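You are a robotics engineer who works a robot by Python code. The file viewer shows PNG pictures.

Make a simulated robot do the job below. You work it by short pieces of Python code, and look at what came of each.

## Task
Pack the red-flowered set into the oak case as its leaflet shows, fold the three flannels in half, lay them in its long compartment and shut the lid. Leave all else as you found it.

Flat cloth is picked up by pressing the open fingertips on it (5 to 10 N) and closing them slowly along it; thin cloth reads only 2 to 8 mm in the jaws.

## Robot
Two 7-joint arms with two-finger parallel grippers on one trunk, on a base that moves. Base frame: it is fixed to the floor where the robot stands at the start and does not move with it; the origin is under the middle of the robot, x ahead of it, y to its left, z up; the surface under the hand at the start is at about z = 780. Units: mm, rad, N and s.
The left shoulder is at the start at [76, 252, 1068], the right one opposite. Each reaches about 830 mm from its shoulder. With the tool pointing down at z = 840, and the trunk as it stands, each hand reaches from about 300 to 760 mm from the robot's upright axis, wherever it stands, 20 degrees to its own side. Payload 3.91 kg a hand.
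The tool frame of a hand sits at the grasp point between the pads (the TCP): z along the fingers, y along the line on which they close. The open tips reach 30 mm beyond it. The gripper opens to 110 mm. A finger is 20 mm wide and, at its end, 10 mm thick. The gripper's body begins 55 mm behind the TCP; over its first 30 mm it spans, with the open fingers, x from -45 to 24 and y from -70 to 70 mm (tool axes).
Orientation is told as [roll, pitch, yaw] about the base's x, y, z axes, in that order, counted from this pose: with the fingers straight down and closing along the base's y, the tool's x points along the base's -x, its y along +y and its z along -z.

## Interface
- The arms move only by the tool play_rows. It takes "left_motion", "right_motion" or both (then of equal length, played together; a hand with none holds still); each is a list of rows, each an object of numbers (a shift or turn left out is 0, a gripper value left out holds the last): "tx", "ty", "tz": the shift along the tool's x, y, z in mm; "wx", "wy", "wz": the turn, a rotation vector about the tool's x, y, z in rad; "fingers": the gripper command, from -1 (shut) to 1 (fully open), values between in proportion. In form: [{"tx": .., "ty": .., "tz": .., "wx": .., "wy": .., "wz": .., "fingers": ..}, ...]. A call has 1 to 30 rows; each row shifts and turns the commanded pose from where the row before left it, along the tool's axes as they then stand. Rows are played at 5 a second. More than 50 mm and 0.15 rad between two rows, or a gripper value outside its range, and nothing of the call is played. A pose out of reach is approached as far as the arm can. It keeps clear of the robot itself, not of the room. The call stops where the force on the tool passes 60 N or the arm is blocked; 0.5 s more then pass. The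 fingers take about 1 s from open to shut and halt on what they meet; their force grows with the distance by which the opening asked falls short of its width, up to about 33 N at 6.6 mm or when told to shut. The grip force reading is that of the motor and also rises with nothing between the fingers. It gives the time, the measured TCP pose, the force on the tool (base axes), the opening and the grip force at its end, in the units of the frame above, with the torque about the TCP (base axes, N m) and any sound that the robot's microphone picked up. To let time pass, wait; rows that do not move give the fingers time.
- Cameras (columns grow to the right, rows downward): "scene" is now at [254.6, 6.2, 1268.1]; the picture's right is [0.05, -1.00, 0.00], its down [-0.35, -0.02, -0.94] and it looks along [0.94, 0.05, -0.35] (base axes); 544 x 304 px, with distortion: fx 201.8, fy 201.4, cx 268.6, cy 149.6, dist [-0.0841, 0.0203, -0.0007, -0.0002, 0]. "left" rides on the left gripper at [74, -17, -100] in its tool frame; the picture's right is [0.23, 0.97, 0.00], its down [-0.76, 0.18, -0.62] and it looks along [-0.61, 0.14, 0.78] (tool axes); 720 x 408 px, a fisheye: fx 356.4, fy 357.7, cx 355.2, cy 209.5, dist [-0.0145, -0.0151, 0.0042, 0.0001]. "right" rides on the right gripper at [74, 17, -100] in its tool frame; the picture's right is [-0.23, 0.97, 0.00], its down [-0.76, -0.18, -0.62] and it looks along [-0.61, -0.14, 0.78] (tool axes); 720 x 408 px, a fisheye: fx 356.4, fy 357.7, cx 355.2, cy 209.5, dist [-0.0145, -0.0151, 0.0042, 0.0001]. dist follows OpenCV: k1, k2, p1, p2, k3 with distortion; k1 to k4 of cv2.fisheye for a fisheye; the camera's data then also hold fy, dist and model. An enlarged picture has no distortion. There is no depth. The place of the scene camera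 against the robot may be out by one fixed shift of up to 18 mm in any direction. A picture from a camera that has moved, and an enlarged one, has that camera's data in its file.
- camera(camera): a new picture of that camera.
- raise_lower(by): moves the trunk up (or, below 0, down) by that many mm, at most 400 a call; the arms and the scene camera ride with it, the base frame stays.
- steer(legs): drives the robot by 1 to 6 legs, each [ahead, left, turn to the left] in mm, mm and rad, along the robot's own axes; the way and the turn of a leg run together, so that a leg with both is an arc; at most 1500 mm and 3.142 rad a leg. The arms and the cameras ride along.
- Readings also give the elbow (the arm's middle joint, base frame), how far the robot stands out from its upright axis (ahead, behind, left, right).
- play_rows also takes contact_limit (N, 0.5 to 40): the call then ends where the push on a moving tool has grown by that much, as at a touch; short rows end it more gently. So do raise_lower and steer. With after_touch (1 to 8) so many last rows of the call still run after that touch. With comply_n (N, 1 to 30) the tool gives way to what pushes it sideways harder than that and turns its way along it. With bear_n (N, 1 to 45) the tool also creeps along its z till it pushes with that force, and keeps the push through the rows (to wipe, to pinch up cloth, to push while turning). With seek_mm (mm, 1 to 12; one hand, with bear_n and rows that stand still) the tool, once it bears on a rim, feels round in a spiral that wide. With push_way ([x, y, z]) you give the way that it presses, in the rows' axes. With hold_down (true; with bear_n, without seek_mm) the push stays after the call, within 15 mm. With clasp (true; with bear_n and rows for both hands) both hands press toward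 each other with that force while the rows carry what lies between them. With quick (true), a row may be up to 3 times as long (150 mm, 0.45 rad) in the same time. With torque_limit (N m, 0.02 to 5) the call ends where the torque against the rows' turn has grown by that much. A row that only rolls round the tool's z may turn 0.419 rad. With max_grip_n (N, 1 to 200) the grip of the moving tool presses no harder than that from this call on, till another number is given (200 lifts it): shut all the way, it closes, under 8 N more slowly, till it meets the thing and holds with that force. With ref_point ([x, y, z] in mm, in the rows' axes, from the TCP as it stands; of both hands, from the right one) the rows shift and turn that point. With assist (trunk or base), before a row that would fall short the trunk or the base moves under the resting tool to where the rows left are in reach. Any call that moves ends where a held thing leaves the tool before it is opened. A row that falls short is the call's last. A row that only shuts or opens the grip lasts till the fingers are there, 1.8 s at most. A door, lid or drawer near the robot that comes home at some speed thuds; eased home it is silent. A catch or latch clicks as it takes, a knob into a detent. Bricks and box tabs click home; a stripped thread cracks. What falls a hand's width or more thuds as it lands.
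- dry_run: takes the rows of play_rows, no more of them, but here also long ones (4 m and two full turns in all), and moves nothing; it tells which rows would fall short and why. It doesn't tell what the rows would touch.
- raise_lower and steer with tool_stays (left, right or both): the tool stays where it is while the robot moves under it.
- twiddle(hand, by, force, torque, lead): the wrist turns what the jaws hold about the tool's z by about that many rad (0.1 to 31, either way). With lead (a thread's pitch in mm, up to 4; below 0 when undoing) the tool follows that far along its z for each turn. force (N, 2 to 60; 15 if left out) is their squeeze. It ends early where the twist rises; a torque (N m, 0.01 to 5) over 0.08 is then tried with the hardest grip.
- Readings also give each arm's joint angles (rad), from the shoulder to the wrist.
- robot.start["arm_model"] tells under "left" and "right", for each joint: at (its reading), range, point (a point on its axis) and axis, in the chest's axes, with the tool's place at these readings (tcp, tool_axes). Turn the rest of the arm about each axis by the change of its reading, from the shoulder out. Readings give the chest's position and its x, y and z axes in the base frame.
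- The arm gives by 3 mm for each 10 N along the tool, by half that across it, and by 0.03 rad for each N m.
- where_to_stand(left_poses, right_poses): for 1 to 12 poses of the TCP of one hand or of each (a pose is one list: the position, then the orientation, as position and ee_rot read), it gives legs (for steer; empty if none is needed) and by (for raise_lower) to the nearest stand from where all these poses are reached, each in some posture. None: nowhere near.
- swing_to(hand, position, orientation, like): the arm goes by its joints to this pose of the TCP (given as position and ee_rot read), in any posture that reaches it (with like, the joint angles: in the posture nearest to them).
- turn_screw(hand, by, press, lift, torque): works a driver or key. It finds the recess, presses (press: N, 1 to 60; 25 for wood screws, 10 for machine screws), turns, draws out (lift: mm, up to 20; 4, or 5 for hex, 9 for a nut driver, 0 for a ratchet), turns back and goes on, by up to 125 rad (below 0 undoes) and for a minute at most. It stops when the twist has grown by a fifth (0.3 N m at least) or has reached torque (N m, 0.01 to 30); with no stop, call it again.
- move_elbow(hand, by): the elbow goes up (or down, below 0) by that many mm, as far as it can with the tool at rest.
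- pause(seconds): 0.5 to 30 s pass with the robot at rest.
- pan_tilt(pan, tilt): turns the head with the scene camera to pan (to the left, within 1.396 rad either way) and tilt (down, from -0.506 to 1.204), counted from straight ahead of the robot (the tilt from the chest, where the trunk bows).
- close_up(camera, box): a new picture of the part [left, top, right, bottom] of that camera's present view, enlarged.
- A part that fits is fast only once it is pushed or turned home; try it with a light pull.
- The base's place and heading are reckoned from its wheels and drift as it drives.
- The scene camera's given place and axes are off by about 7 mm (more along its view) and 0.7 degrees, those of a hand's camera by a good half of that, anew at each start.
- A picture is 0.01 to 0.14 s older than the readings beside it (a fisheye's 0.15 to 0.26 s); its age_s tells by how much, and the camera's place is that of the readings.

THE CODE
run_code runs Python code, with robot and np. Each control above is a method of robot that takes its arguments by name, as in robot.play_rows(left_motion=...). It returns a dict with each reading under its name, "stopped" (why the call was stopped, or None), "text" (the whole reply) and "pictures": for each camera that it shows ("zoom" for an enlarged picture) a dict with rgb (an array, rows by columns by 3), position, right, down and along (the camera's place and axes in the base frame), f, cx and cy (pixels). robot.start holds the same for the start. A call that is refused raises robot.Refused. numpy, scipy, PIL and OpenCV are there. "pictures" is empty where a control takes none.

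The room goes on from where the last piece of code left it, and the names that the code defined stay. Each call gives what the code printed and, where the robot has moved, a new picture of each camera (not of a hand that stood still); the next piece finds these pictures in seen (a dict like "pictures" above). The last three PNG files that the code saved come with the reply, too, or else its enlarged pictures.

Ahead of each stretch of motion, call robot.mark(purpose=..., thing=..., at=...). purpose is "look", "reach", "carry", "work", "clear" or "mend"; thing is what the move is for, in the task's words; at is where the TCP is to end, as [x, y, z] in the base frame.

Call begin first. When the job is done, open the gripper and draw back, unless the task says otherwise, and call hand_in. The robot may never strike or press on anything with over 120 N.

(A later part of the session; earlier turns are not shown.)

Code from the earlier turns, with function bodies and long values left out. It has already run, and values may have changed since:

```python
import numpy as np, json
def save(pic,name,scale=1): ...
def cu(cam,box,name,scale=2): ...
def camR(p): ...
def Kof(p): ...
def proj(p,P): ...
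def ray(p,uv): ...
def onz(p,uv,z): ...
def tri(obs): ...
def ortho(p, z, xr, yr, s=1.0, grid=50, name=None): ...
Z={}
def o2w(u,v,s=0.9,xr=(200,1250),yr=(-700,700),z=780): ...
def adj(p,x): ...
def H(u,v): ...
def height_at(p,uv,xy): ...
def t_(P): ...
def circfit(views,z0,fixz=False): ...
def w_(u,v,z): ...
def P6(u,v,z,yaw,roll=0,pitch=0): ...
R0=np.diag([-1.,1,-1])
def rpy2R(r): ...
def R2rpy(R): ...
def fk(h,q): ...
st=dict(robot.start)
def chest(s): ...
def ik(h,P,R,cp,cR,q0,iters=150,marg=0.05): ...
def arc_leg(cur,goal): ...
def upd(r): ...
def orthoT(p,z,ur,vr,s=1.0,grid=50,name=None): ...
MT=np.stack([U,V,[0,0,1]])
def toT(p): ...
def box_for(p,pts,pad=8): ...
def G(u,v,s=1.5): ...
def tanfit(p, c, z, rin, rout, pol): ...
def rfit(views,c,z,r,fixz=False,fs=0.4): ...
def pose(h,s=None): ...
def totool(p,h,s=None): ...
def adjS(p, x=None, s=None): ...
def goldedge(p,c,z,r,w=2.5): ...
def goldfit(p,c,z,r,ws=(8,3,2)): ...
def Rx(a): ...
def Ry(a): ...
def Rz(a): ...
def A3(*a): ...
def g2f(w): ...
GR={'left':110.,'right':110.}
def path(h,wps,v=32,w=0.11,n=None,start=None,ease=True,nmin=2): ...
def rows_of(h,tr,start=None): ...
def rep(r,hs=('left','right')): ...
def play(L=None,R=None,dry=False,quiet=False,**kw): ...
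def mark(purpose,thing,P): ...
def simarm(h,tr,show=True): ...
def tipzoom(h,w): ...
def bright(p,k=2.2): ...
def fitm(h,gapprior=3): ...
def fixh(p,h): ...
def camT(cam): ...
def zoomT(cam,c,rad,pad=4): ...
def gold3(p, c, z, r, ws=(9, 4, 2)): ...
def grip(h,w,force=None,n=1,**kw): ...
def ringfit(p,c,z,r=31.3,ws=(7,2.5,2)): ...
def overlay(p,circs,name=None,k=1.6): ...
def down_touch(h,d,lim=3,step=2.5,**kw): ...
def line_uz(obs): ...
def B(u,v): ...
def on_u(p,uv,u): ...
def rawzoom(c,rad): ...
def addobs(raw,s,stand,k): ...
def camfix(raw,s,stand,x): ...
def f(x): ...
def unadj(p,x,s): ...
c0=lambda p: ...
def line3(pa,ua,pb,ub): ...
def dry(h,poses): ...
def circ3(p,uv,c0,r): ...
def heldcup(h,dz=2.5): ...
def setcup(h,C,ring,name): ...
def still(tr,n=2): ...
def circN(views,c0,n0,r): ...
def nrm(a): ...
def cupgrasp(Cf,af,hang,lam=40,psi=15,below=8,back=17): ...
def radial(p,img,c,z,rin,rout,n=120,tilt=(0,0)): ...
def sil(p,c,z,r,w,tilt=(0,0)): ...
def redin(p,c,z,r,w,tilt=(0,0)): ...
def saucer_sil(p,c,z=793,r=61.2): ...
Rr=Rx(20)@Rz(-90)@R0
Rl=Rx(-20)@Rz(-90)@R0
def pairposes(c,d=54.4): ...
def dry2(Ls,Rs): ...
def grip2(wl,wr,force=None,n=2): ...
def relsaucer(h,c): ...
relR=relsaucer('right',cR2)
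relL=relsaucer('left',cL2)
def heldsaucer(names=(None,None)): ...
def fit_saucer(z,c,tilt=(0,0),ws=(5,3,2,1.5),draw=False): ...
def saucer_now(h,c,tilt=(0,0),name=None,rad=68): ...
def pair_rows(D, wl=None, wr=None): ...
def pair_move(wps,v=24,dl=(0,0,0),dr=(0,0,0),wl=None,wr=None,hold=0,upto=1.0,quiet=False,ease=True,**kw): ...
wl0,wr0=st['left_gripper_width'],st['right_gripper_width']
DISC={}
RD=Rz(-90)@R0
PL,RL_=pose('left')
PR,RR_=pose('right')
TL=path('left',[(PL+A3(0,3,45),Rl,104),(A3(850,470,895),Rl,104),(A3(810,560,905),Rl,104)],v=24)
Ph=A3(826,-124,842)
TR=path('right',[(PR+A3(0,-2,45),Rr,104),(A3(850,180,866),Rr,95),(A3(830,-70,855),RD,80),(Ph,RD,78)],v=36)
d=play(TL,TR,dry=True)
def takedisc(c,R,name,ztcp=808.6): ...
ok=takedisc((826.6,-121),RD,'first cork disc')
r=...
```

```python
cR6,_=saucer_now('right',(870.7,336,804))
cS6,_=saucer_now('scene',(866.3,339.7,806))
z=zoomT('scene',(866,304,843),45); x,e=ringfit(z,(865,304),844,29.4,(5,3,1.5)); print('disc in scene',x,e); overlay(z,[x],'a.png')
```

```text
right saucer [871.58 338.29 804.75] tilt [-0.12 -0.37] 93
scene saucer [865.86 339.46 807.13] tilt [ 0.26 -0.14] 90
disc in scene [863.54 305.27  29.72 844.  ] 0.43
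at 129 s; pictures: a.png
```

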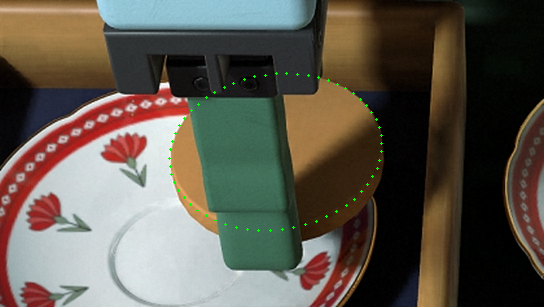

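```python
r=upd(robot.pause(seconds=0.5)); print(pose('right')[0])
cR6,_=saucer_now('right',(870.7,336,804))
z=zoomT('scene',(866,304,843),45); x,e=ringfit(z,(864,305),844,29.4,(3,1.5)); print('disc in scene',x,e)
```

```text
[869.5  300.03 865.8 ]
right saucer [871.48 333.83 804.71] tilt [-0.09 -0.11] 91
disc in scene [862.95 305.15  30.23 844.  ] 0.3
at 129 s; pictures: scene, 336_zoom.png, 338_zoom.png
```

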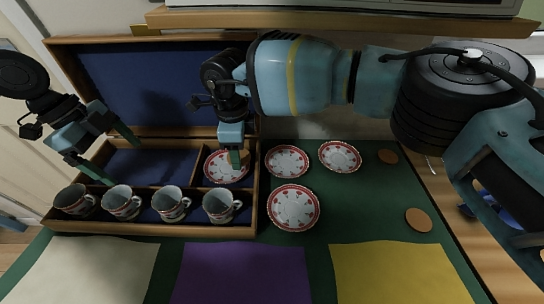

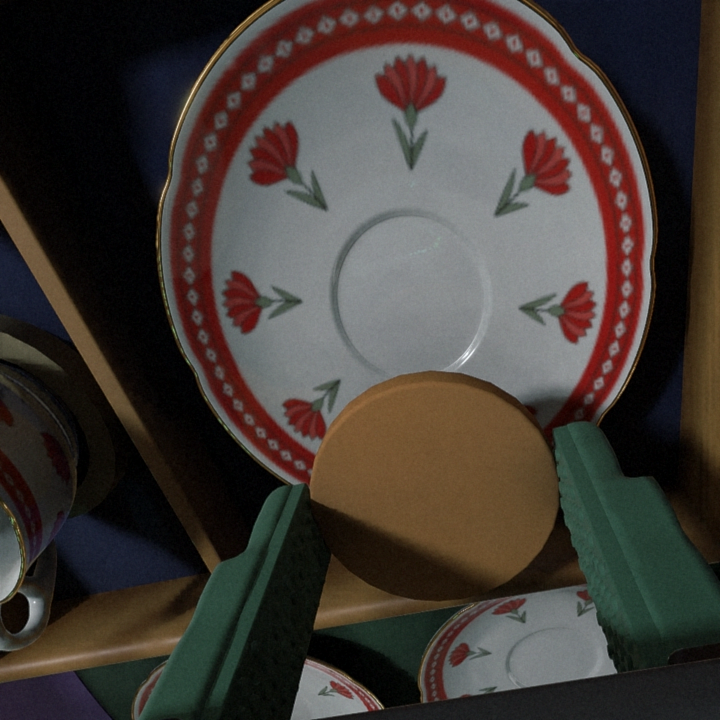

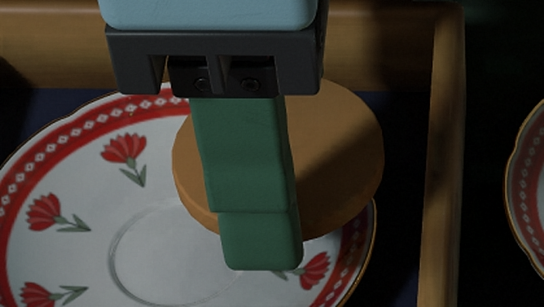

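```python
def still(tr,n=3): return tr+[tr[-1]]*n
def setdisc(c,rimz,held,name,R=None):
    P,R_=pose('right'); R=R_ if R is None else R; dP=A3(c[0]-held[0],c[1]-held[1],0); zt=rimz+22.5
    T=P+dP; mark('carry',name,A3(T[0],T[1],zt))
    play(R=path('right',[(A3(*(P+0.85*dP)[:2],max(zt+12,P[2]-10)),R),(A3(T[0],T[1],zt+5),R)],v=14),quiet=True)
    r=down_touch('right',10,lim=2.5,step=2,quiet=True); P=pose('right')[0]; print('touch',bool(r['stopped']),P,P[2]-rimz)
    mark('clear',name,P+A3(0,0,35))
    Pn,Rn=pose('right')
    r=upd(robot.play_rows(right_motion=[{'tz':-0.5,'fingers':g2f(65)},{'tx':0.},{'tx':0.}])); GR['right']=65
setdisc((871.5,333.8),804.7,(869.75,299.75),'first cork disc',RD)
zs=zoomT('scene',(866,339,806),75); save(zs,'a.png',2)
```

```text
touch True [872.01 334.36 827.6 ] 22.899999999999977
at 133 s; pictures: scene, right, a.png
```

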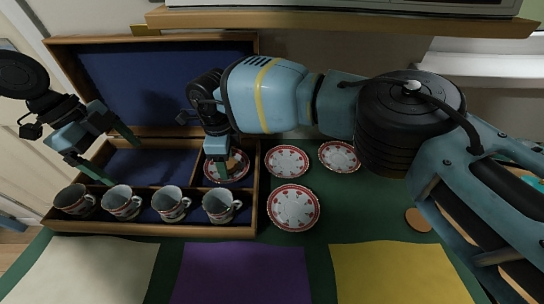

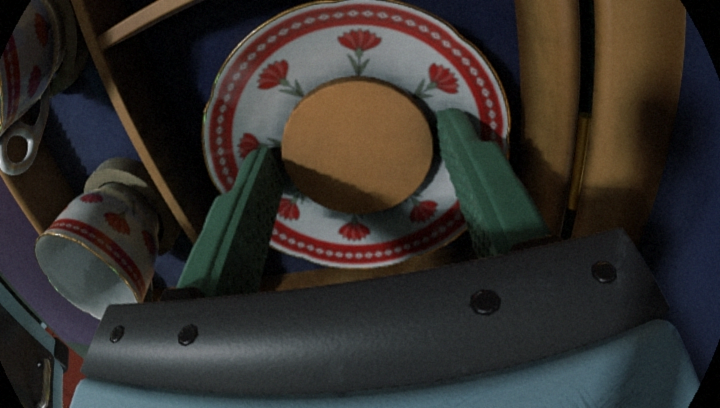

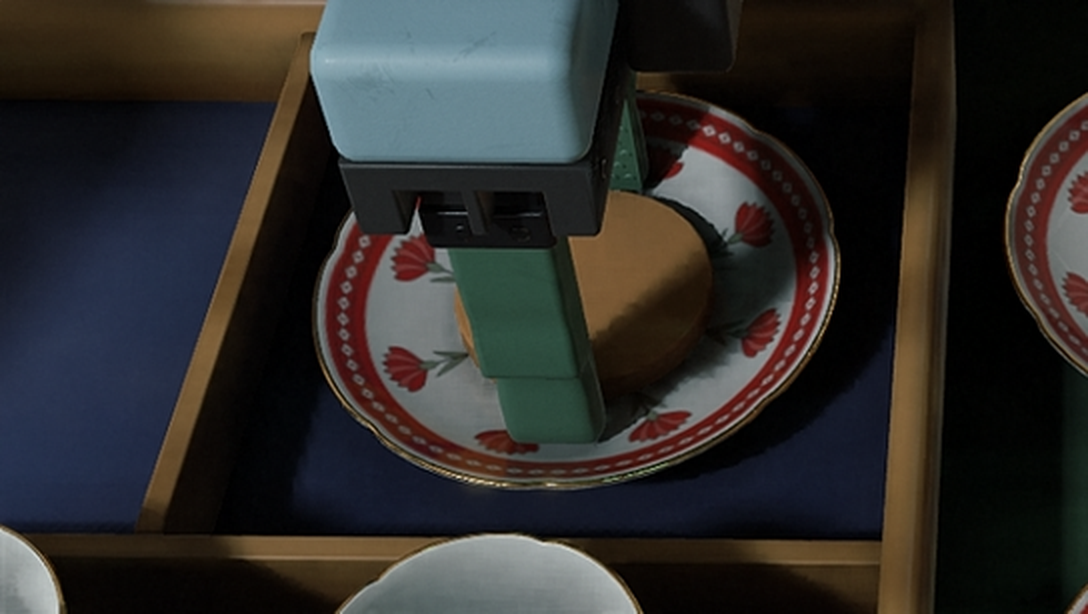

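```python
PR,RR_=pose('right')
PLh,PRh=pairposes((759,172,824),54.4); PLh=PLh+A3(0,4,0)
TR=path('right',[(PR+A3(0,0,38),RD,65),(A3(830,210,864),Rx(12)@RD,95),(PRh,Rr,110)],v=26)
TL=path('left',[(A3(790,400,900),Rl,110),(A3(762,262,886),Rl,110),(PLh,Rl,110)],v=26)
n=max(len(TL),len(TR)); print(len(TL),len(TR),min(TL[min(i,len(TL)-1)][0][1]-TR[min(i,len(TR)-1)][0][1] for i in range(n)))
d=play(TL,TR,dry=True)
if 'every row' in d['text']:
    mark('reach','second saucer',PRh)
    r=play(still(TL),still(TR))
    cR,tR=saucer_now('right',(758,171,794),name='a.png'); cL,tL=saucer_now('left',(759,175,794),name='b.png')
    cS6,_=saucer_now('scene',(866.3,339.7,806))
    zl_=zoomT('left',(740,250,820),60)
```

```text
18 14 112.80000000000003
DRY 18 every row is in reach
t 137.4 stopped None {'left_mean force': [0.02, -1.07, -0.57], 'right_mean force': [-0.06, 0.18, -0.5], "left joints allow a turn about the tool's z of": [2.793, -3.142], "right joints allow a turn about the tool's z of": [3.316, -2.618]}
  left [758.5 230.6 840.9] z [-0.   -0.34 -0.94] y [ 1.  0. -0.] F [ 0.3 -0.7 -0.6] w 107.6 0.0 elb [ 693.  597. 1020.] q [ 1.97  0.4  -1.54  1.87  1.47 -1.24 -0.12]
  right [759.5 116.9 841.8] z [-0.    0.34 -0.94] y [ 1.  0. -0.] F [-0.1 -0.  -0.4] w 110.0 0.0 elb [ 641. -226. 1081.] q [ 2.2   0.79 -1.82  2.05 -1.49  1.05 -0.35]
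right saucer [757.76 169.35 794.39] tilt [-0.64 -0.3 ] 120
left saucer [756.27 174.71 794.9 ] tilt [-0.05 -0.2 ] 116
scene saucer [862.09 337.17 813.85] tilt [1.09 0.27] 58
at 137 s; pictures: scene, right, left, a.png, b.png
```

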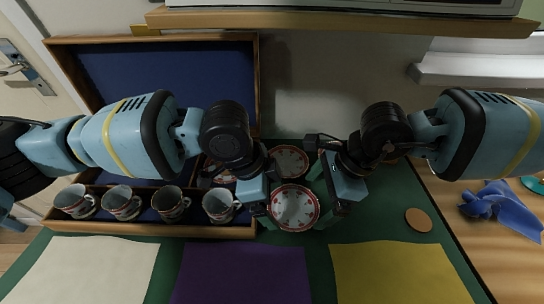

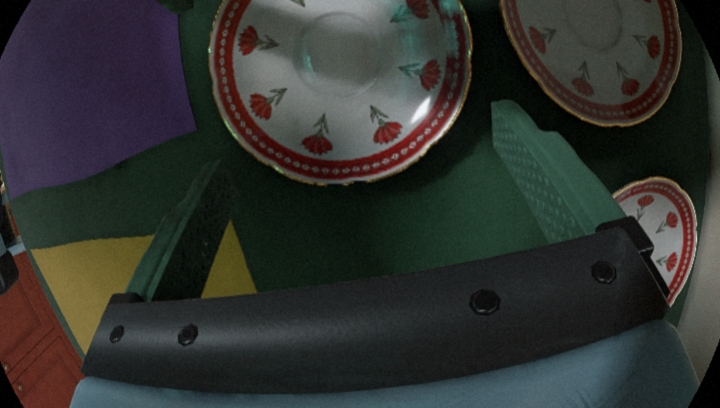

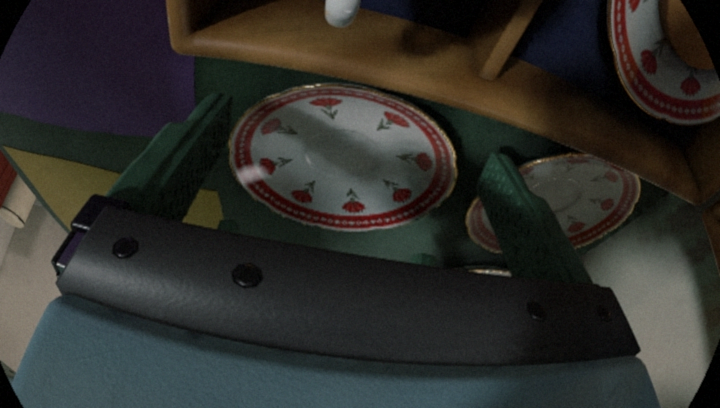

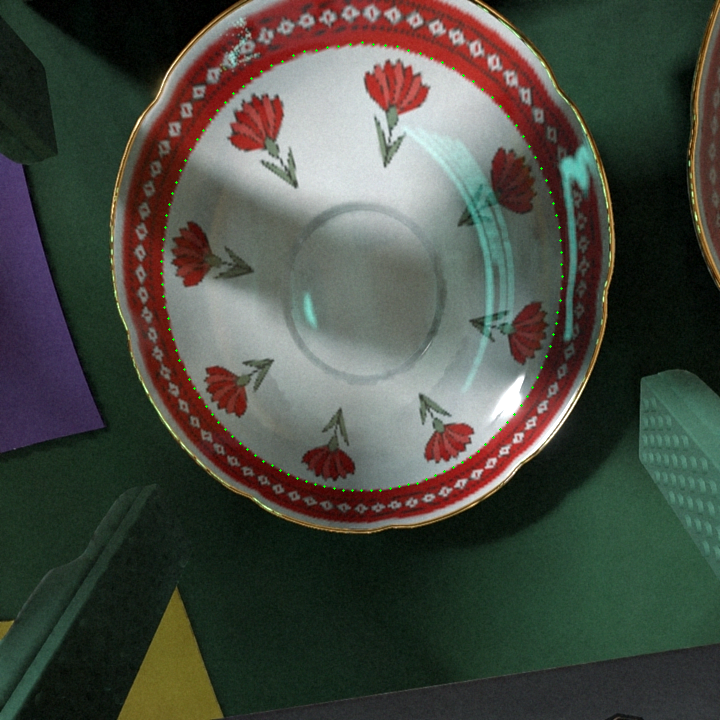

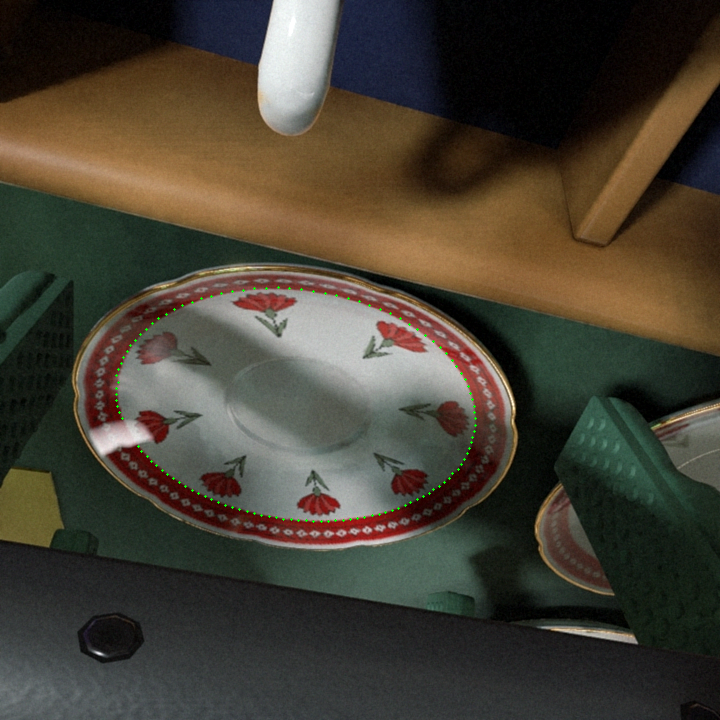

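```python
def takesaucer(cL,cR,name):
    global relR,relL
    PL=pairposes(cL)[0]; PR=pairposes(cR)[1]
    mark('reach',name,PR)
    TL=path('left',[(PL+A3(0,0,14),Rl),(PL,Rl)],n=6); TR=path('right',[(PR+A3(0,0,14),Rr),(PR,Rr)],n=6)
    r=play(TL,TR,contact_limit=5,quiet=True)
    if r['stopped']: rep(r); return False
    D=[((0,-2,0),(0,2,0)),((0,-4,0),(0,4,0))]+[((0,-4,0),(0,4,0))]*4
    r=upd(robot.play_rows(**pair_rows(D,87,87),max_grip_n=15)); rep(r)
    sq=(MT@np.array(st['left_wrist_force']))[1]
    if sq<6: return False
    relR=relsaucer('right',cR); relL=relsaucer('left',cL)
    return True
ok=takesaucer(cL,cR,'second saucer')
if ok:
    mark('carry','second saucer',A3(871,280,835))
    r=pair_move([(0,-1,22)],v=8,hold=2)
    o=heldsaucer(('a.png','b.png'))
```

```text
t 140.6 stopped None {'left_mean force': [1.41, 2.63, -0.31], 'right_mean force': [-1.7, -2.8, 0.15], "left joints allow a turn about the tool's z of": [2.793, -3.142], "right joints allow a turn about the tool's z of": [3.316, -2.618]}
  left [757.  226.7 812.5] z [-0.01 -0.34 -0.94] y [ 1. -0. -0.] F [ 0.1  3.4 -0.4] w 94.8 13.8 elb [ 693.  592. 1004.] q [ 1.92  0.39 -1.57  1.84  1.42 -1.21 -0.13]
  right [758.  117.9 811. ] z [-0.    0.34 -0.94] y [ 1.  0. -0.] F [-0.2 -4.2 -0.2] w 96.4 14.2 elb [ 645. -222. 1069.] q [ 2.16  0.77 -1.86  2.04 -1.56  1.   -0.34]
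at 141 s; pictures: scene, right, left
```

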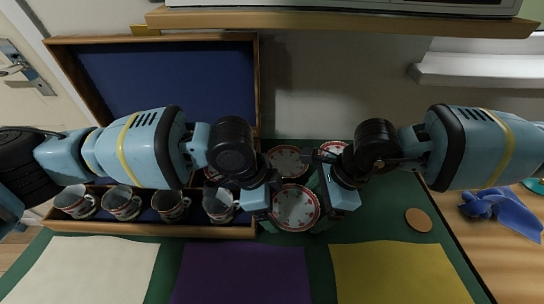

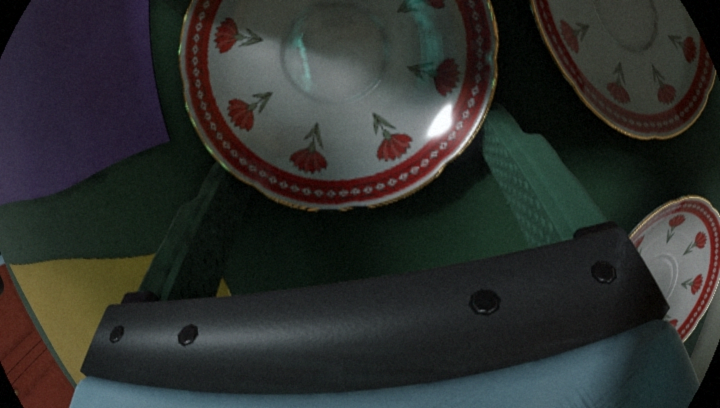

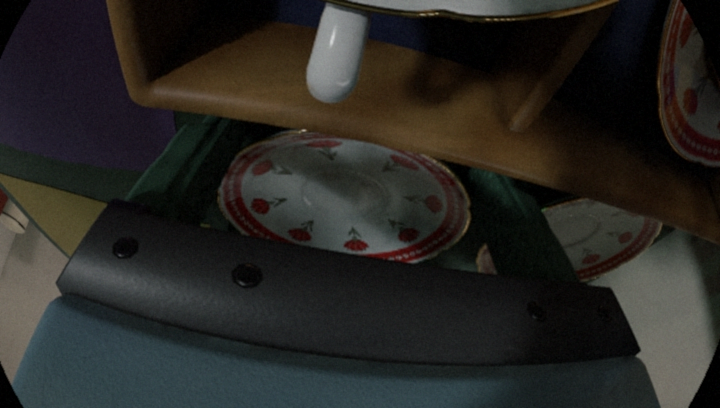

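```python
relR=relsaucer('right',cR); relL=relsaucer('left',cL)
mark('carry','second saucer',A3(871,280,835))
r=pair_move([(0,-1,24)],v=8,dl=(0,-1.5,0),dr=(0,1.5,0),upto=0.3,hold=2)
o=heldsaucer(('a.png','b.png'))
```

```text
t 141.9 stopped None {'left_mean force': [4.03, 6.84, -1.24], 'right_mean force': [-4.1, -7.74, -0.48], "left joints allow a turn about the tool's z of": [2.793, -3.142], "right joints allow a turn about the tool's z of": [3.316, -2.618]}
  left [756.8 225.3 835.7] z [-0.   -0.33 -0.94] y [ 1. -0. -0.] F [ 1.1  7.7 -1.2] w 94.4 13.4 elb [ 695.  591. 1016.] q [ 1.96  0.38 -1.54  1.86  1.45 -1.25 -0.12]
  right [758.1 116.8 835.2] z [-0.    0.33 -0.94] y [1. 0. 0.] F [-0.6 -8.9 -0.7] w 96.4 13.2 elb [ 642. -224. 1079.] q [ 2.2   0.78 -1.83  2.05 -1.51  1.04 -0.34]
right saucer [758.28 167.14 817.68] tilt [-0.54  0.18] 114
   right slip [-1.2  0.4  0.4]
left saucer [757.15 172.6  818.28] tilt [-0.05  0.36] 97
   left slip [-0.9  1.  -0.2]
at 142 s; pictures: scene, right, left, a.png, b.png
```

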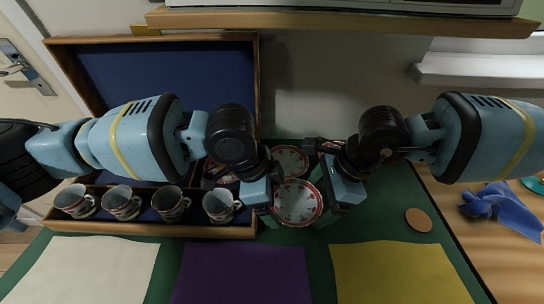

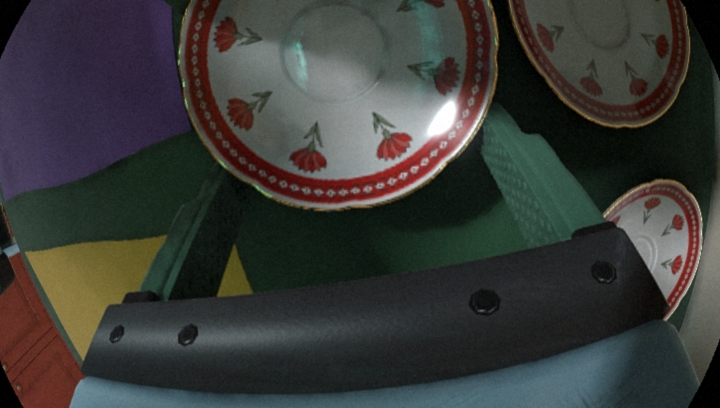

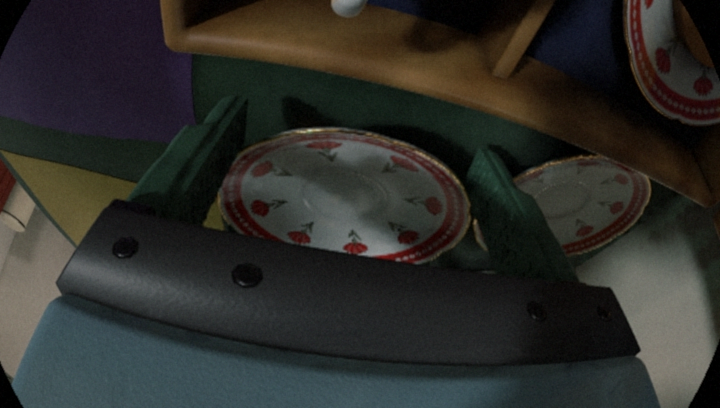

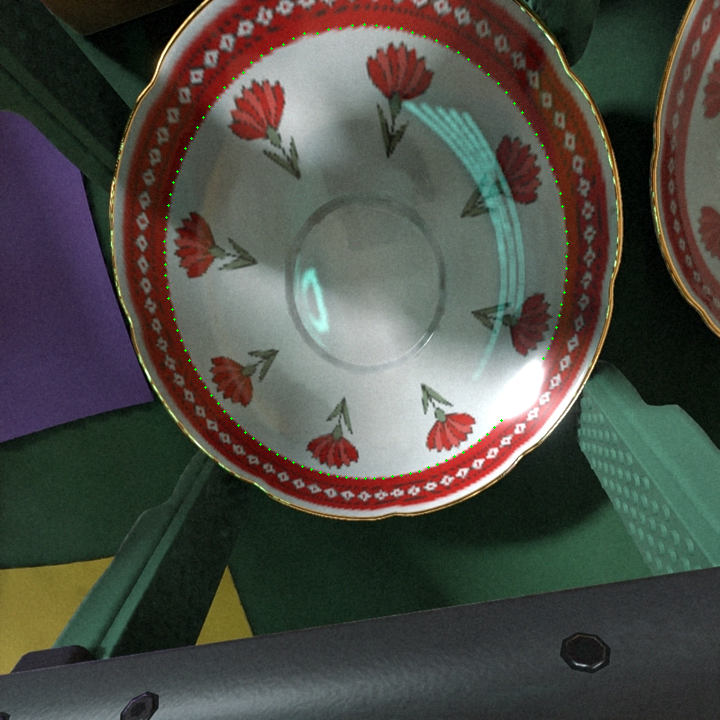

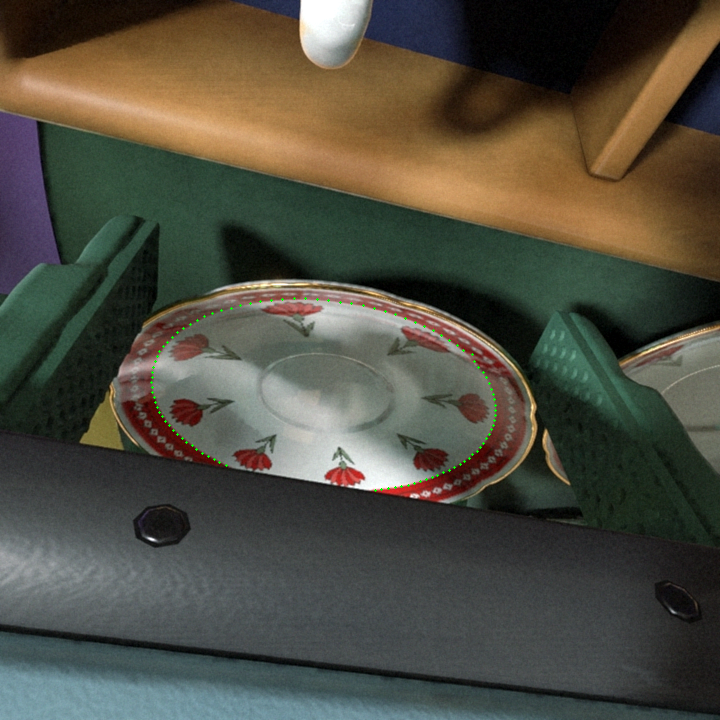

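```python
c0_=o[0][0]
wps=[A3(795,166,848)-c0_,A3(850,210,853)-c0_,A3(871,333.7,850)-c0_]
r=pair_move(wps,v=20,dl=(-2.5,0.8,0),hold=3)
o=heldsaucer(('a.png',None))
cS,tS=saucer_now('scene',(866,339.5,852),name='b.png')
zl_=zoomT('left',(867,340,810),75); save(zl_,'c.png',1.5)
```

```text
t 145.8 stopped None {'left_mean force': [2.97, 6.69, -1.11], 'right_mean force': [-2.81, -7.9, -0.76], "left joints allow a turn about the tool's z of": [2.269, -3.665], "right joints allow a turn about the tool's z of": [4.014, -2.443]}
  left [867.1 392.5 868.3] z [-0.   -0.34 -0.94] y [ 1.   -0.01 -0.  ] F [-0.   7.4 -1.1] w 94.4 12.5 elb [ 655.  680. 1036.] q [ 1.99  0.68 -1.44  1.6   1.68 -1.35 -0.69]
  right [870.8 282.8 867.9] z [ 0.    0.33 -0.94] y [ 1. -0.  0.] F [ 0.7 -8.6 -1. ] w 96.4 12.7 elb [ 716.  -44. 1086.] q [ 2.19  0.19 -1.74  1.34 -1.32  1.13 -0.47]
right saucer [871.07 333.5  850.61] tilt [-0.7   0.91] 109
   right slip [-0.7  0.4  0.2]
left saucer [867.23 339.9  851.54] tilt [-0.09  0.72] 88
   left slip [-0.9  0.8 -0.7]
scene saucer [866.56 339.35 852.69] tilt [-0.05  1.06] 88
at 146 s; pictures: scene, right, left, a.png, b.png, c.png
```

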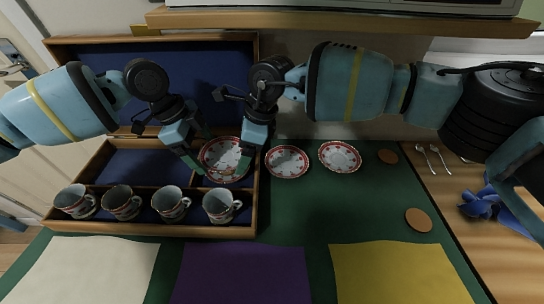

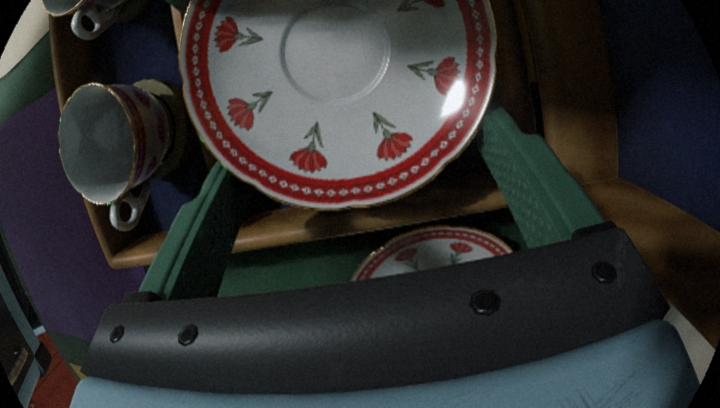

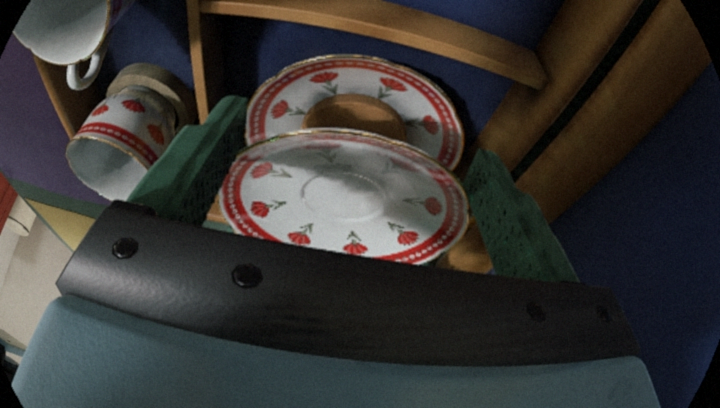

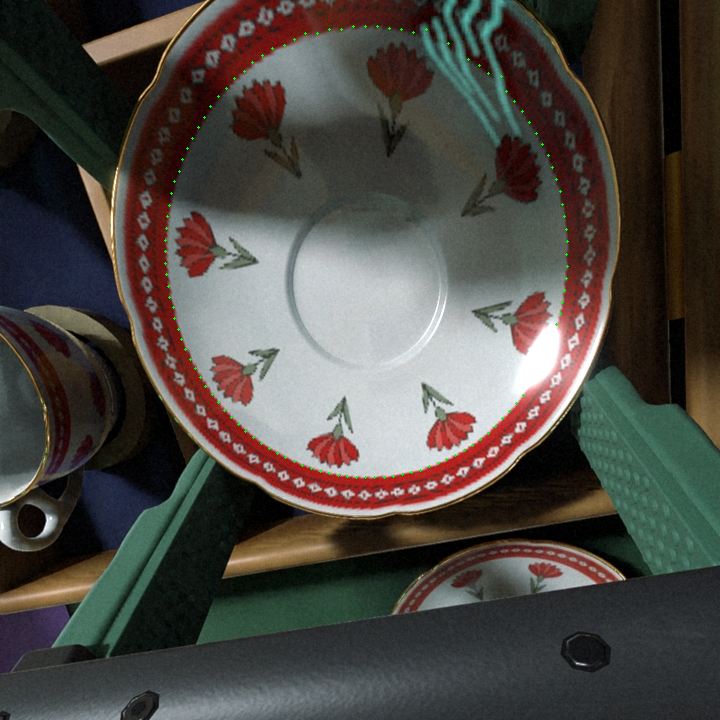

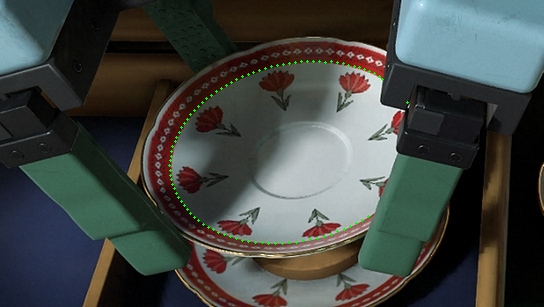

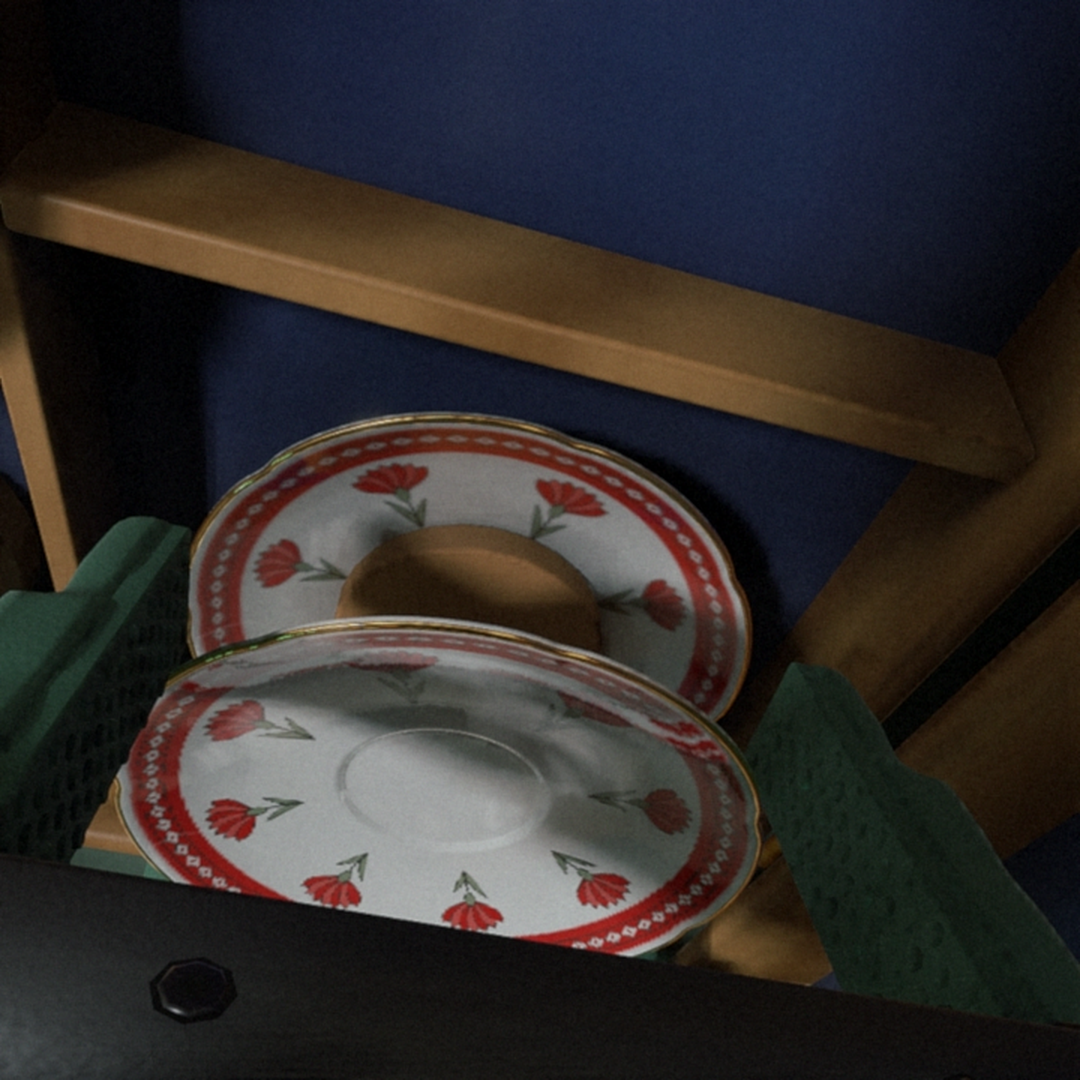

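```python
def setsaucer(c,zexp,name,tilt=0):
    dz=np.radians(tilt)*40
    r=pair_move([(0,0,zexp+5-c[2])],v=10,dl=(0,0,dz),dr=(0,0,-dz),quiet=True)
    r=pair_move([(0,0,-9)],v=1.5,ease=False,contact_limit=2.5)
    cS,tS=saucer_now('scene',(866,339.5,zexp+2),name='a.png')
    return cS,tS
def release_pair(name,w=105):
    mark('clear',name,pose('right')[0]+A3(0,0,35))
    wl0,wr0=st['left_gripper_width'],st['right_gripper_width']
    r=upd(robot.play_rows(left_motion=[{'fingers':g2f(x)} for x in np.linspace(wl0,w,4)[1:]]+[{'tx':0.}]*2,right_motion=[{'fingers':g2f(x)} for x in np.linspace(wr0,w,4)[1:]]+[{'tx':0.}]*2)); GR['left']=GR['right']=w; rep(r)
cS,tS=setsaucer(o[0][0],818,'second saucer',0.9)
```

```text
t 148.7 stopped stopped in row 5 (left hand): the force on the tool changed by as much as was asked; the commanded pose now lies on the row's line, as far along as the tool got {"left joints allow a turn about the tool's z of": [2.269, -3.665], "right joints allow a turn about the tool's z of": [4.014, -2.443], 'stopped in row 5 (left hand)': "the force on the tool changed by as much as was asked; the commanded pose now lies on the row's line, as far along as the tool got"}
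  left [867.8 395.  836.3] z [-0.   -0.33 -0.94] y [ 1. -0. -0.] F [-0.3  3.1 -0.6] w 91.6 13.9 elb [ 653.  679. 1020.] q [ 1.94  0.68 -1.45  1.59  1.64 -1.31 -0.7 ]
  right [871.3 281.3 835. ] z [ 0.    0.33 -0.94] y [1. 0. 0.] F [ 0.2 -3.5 -0.4] w 94.4 12.7 elb [ 717.  -43. 1068.] q [ 2.14  0.19 -1.76  1.33 -1.36  1.09 -0.48]
scene saucer [866.61 339.18 821.82] tilt [0.  0.3] 91
at 149 s; pictures: scene, right, left, a.png
```

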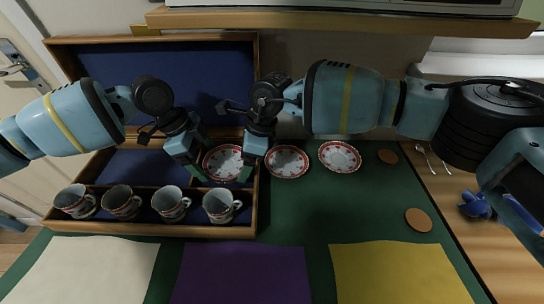

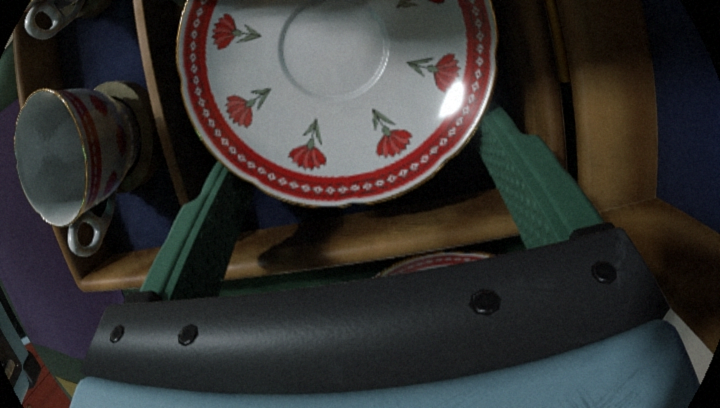

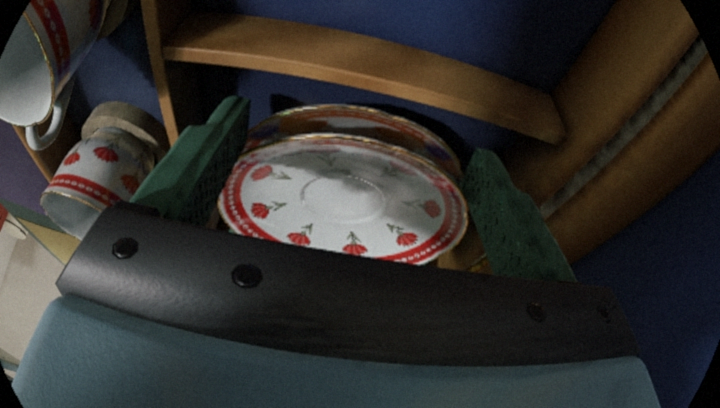

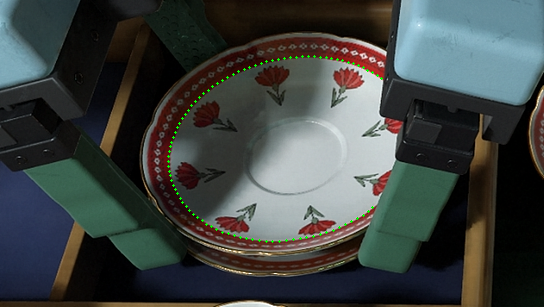

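```python
release_pair('second saucer')
cS,tS=saucer_now('scene',(866,339.5,821)); cR7,_=saucer_now('right',(871,333.6,819))
PL,_=pose('left'); PR,_=pose('right')
TL=path('left',[(PL+A3(0,3,35),Rl,105),(A3(850,470,895),Rl,105),(A3(810,560,905),Rl,105)],v=24)
Ph=A3(722.5,-123.5,840)
TR=path('right',[(PR+A3(0,-2,30),Rr,105),(A3(835,180,864),Rr,95),(A3(745,-70,852),RD,80),(Ph,RD,78)],v=36)
d=play(TL,TR,dry=True)
if 'every row' in d['text'] and abs(tS).max()<2:
    mark('reach','second cork disc',Ph)
    r=play(TL,still(TR))
    z=zoomT('right',(722.5,-123.5,785),45); xd,e=ringfit(z,(722.5,-123.5),784.7,29.5,(6,3,2)); print(xd,e); overlay(z,[xd],'a.png')
    cS,tS=saucer_now('scene',(866,339.5,821),name='b.png')
```

```text
t 150.0 stopped None {'left_mean force': [0.05, -0.31, -0.51], 'right_mean force': [-0.13, -0.18, -0.44], "left joints allow a turn about the tool's z of": [2.269, -3.665], "right joints allow a turn about the tool's z of": [4.014, -2.443]}
  left [867.7 392.6 837. ] z [-0.   -0.34 -0.94] y [ 1. -0. -0.] F [ 0.2 -0.8 -0.6] w 105.2 0.0 elb [ 654.  678. 1019.] q [ 1.93  0.67 -1.45  1.59  1.65 -1.31 -0.7 ]
  right [871.5 283.3 835.1] z [ 0.01  0.33 -0.94] y [ 1.   -0.    0.01] F [-0.2  0.1 -0.6] w 104.8 0.0 elb [ 717.  -43. 1068.] q [ 2.14  0.19 -1.76  1.33 -1.36  1.08 -0.48]
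scene saucer [866.57 339.2  821.64] tilt [0.04 0.21] 89
right saucer [871.64 333.33 818.55] tilt [-0.54 -0.09] 108
DRY 17 every row is in reach
t 154.1 stopped None {'left_mean force': [-0.11, -0.77, -0.58], 'right_mean force': [0.04, 0.35, -0.73], "left joints allow a turn about the tool's z of": [2.094, -4.014], "right joints allow a turn about the tool's z of": [3.665, -2.269]}
  left [809.6 560.  905.9] z [ 0.   -0.34 -0.94] y [ 1.   -0.    0.01] F [ 0.3 -0.6 -0.5] w 105.2 0.0 elb [ 545.  782. 1054.] q [ 2.    1.13 -1.36  1.78  1.82 -1.46 -0.94]
  right [ 722.9 -124.4  841.7] z [ 0.  0. -1.] y [1. 0. 0.] F [-0.   0.5 -0.6] w 79.6 0.1 elb [ 496. -327. 1082.] q [ 2.35  1.32 -1.95  2.15 -1.61  1.41 -0.75]
[ 722.93 -121.9    29.47  784.7 ] 0.08
scene saucer [866.65 339.28 821.53] tilt [0.01 0.13] 120
at 154 s; pictures: scene, right, left, a.png, b.png
```

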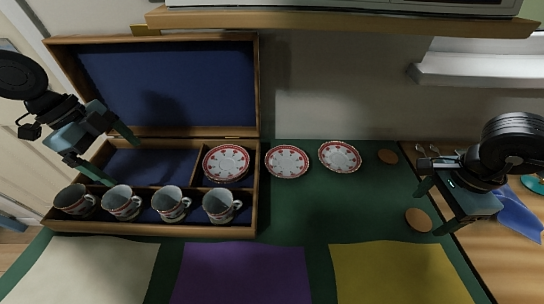

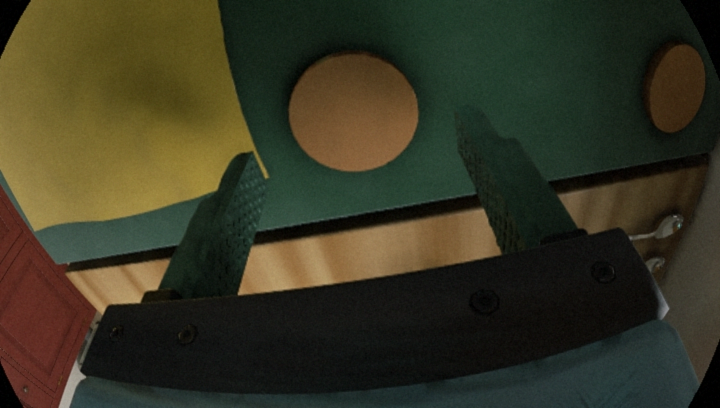

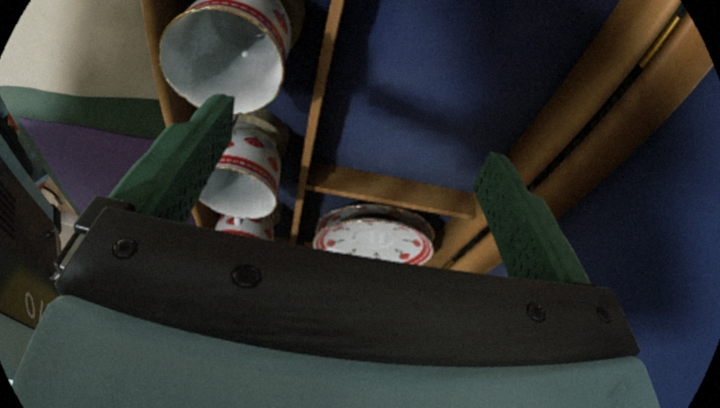

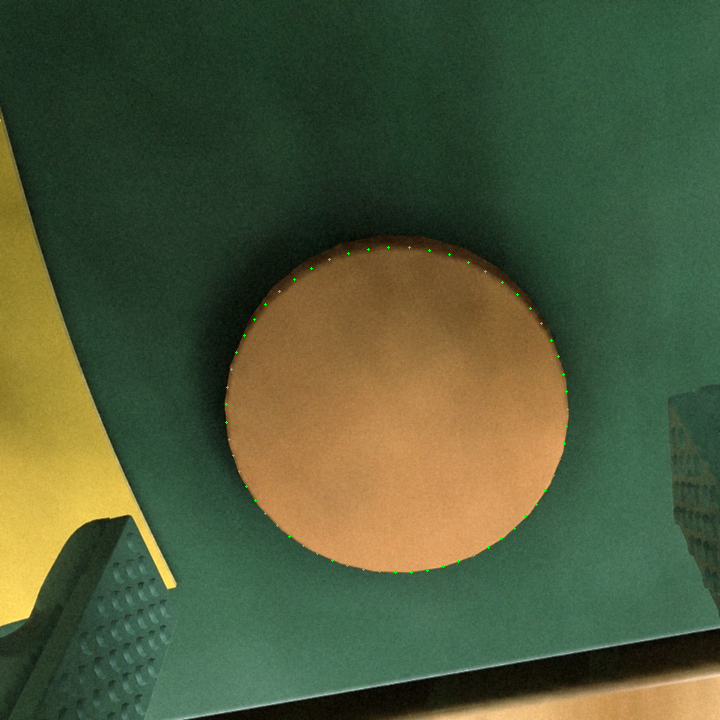

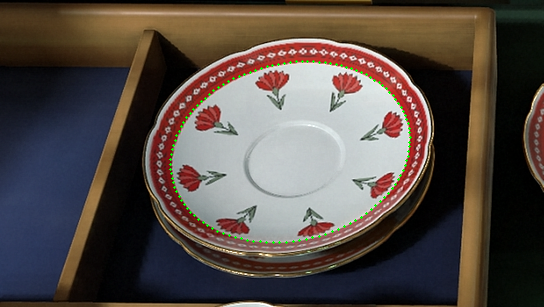

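```python
def takedisc(c,R,name,ztcp=808.6,w=71):
    Pg=A3(c[0],c[1],ztcp)
    mark('reach',name,Pg)
    play(R=path('right',[(Pg+A3(0,0,16),R,w),(Pg+A3(0,0,4),R,w)],v=12),quiet=True)
    r=down_touch('right',4,lim=3,step=2,quiet=True); print('touch',bool(r['stopped']),pose('right')[0])
    r=grip('right',0,22)
    return 52<st['right_gripper_width']<64
def helddisc(name=None):
    P,R=pose('right'); c=P+R@A3(0,0,24)
    z=zoomT('right',c,40); x,e=ringfit(z,c,c[2],29.5,(4,2)); print('held disc',x,e,c)
    if name: overlay(z,[x],name)
    return x,c
ok=takedisc(xd[:2],RD,'second cork disc')
if ok:
    P,R=pose('right'); hov=A3(871.3,333.6,858)
    mark('carry','second cork disc',A3(871.3,333.6,842))
    r=play(R=path('right',[(P+A3(3,3,22),RD),(A3(780,20,850),RD),(A3(855,200,867),RD),(A3(870,305,866),RD),(hov,RD)],v=30))
    x,c=helddisc('a.png')
    if np.hypot(*(x[:2]-c[:2]))<2 and not r['stopped']:
        setdisc((871.4,333.6),819.2,pose('right')[0][:2]+(x[:2]-c[:2]),'second cork disc',RD)
        zs=zoomT('scene',(866,339,820),75); save(zs,'b.png',2)
```

```text
touch False [ 723.24 -121.81  807.7 ]
t 157.2 stopped None {'left_mean force': [-0.09, -0.82, -0.56], 'right_mean force': [0.02, 0.66, -0.19], "right joints allow a turn about the tool's z of": [3.665, -2.269]}
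  right [ 723.2 -121.8  807.7] z [-0. -0. -1.] y [ 1. -0. -0.] F [-0.3  0.7 -0.1] w 58.0 20.1 elb [ 505. -324. 1078.] q [ 2.31  1.29 -2.02  2.13 -1.67  1.32 -0.72]
t 162.0 stopped None {"right joints allow a turn about the tool's z of": [3.491, -2.443]}
  right [870.2 334.2 858.7] z [ 0. -0. -1.] y [ 1.   -0.01  0.  ] F [-0.3 -0.1 -0.5] w 58.0 19.5 elb [ 707.   75. 1084.] q [ 2.19 -0.17 -1.77  0.95 -1.4   1.44 -0.46]
held disc [870.11 332.98  29.84 834.7 ] 0.12 [870.26 334.14 834.7 ]
touch True [872.05 334.27 842.1 ] 22.899999999999977
at 165 s; pictures: scene, right, a.png, b.png
```

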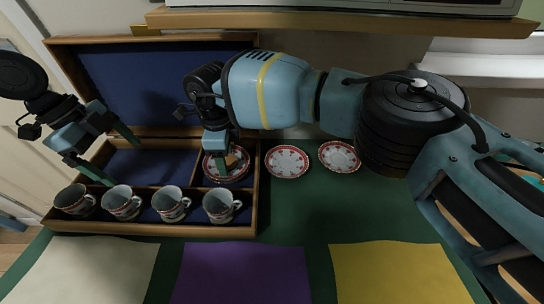

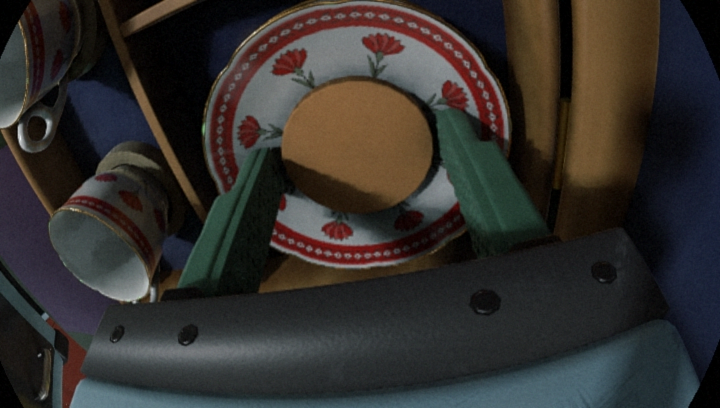

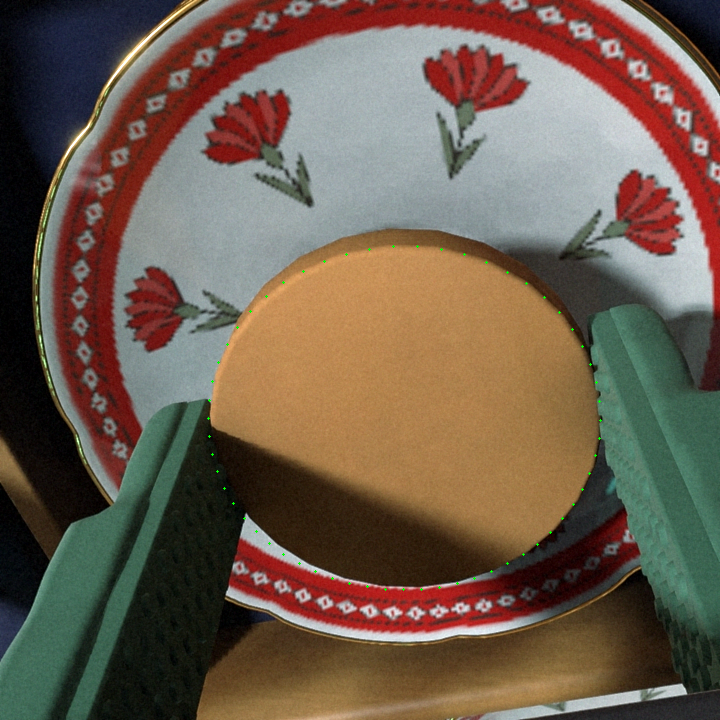

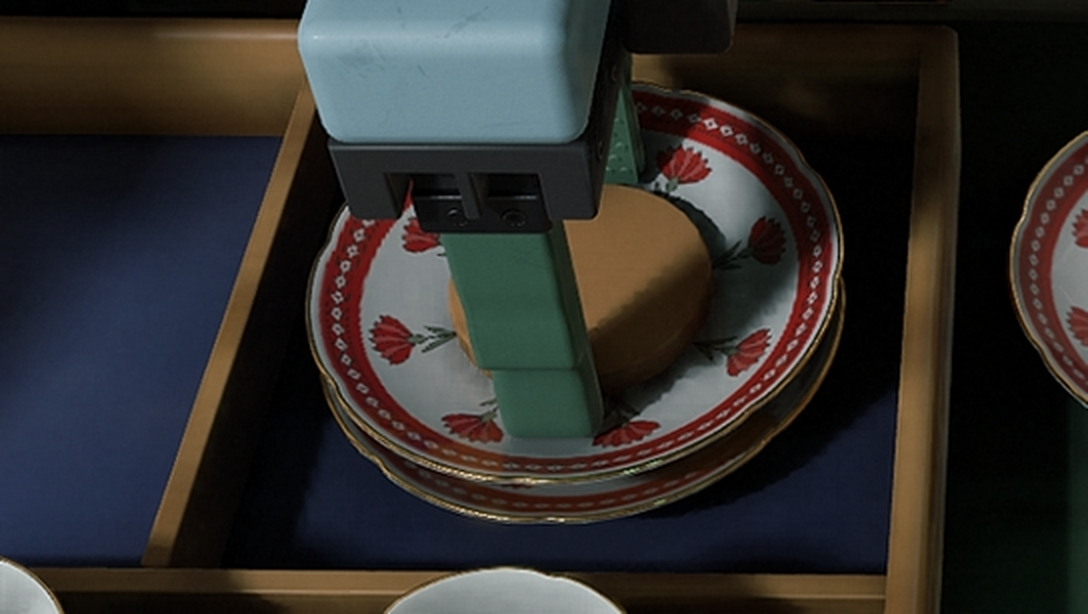

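```python
PR,_=pose('right')
PRh=A3(895,175-50,838); PLh=A3(855,178+54.4,845)
TR=path('right',[(PR+A3(0,0,24),RD,65),(A3(882,215,864),Rx(12)@RD,95),(PRh,Rr,110)],v=24)
TL=path('left',[(A3(845,420,892),Rl,110),(A3(855,275,872),Rl,110),(PLh,Rl,110)],v=24)
TL=[(p,R,110) for p,R,g in TL]
n=max(len(TL),len(TR)); print(len(TL),len(TR),min(TL[min(i,len(TL)-1)][0][1]-TR[min(i,len(TR)-1)][0][1] for i in range(n)))
d=play(TL,TR,dry=True)
if 'every row' in d['text']:
    mark('reach','third saucer',PRh)
    r=play(still(TL),still(TR))
    cR,tR=saucer_now('right',(895,175,794),name='a.png')
    zs=zoomT('left',(867,340,820),70); save(zs,'b.png',1)
```

```text
18 13 107.39999999999999
DRY 18 every row is in reach
t 169.3 stopped None {'left_mean force': [-0.01, -0.91, -0.63], 'right_mean force': [-0.1, 0.28, -0.47], "left joints allow a turn about the tool's z of": [2.443, -3.316], "right joints allow a turn about the tool's z of": [3.84, -2.269]}
  left [855.4 232.6 844.5] z [-0.   -0.34 -0.94] y [ 1. -0. -0.] F [ 0.5 -0.8 -0.7] w 110.0 0.1 elb [ 703.  565. 1022.] q [ 1.98  0.3  -1.49  1.47  1.57 -1.28 -0.44]
  right [894.7 125.4 836.7] z [ 0.    0.35 -0.94] y [ 1. -0.  0.] F [-0.3  0.1 -0.5] w 110.0 0.0 elb [ 682. -163. 1053.] q [ 2.08  0.56 -1.66  1.46 -1.36  1.18 -0.73]
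right saucer [894.5  174.6  793.45] tilt [-1.92 -0.85] 114
at 169 s; pictures: scene, right, left, a.png, b.png
```

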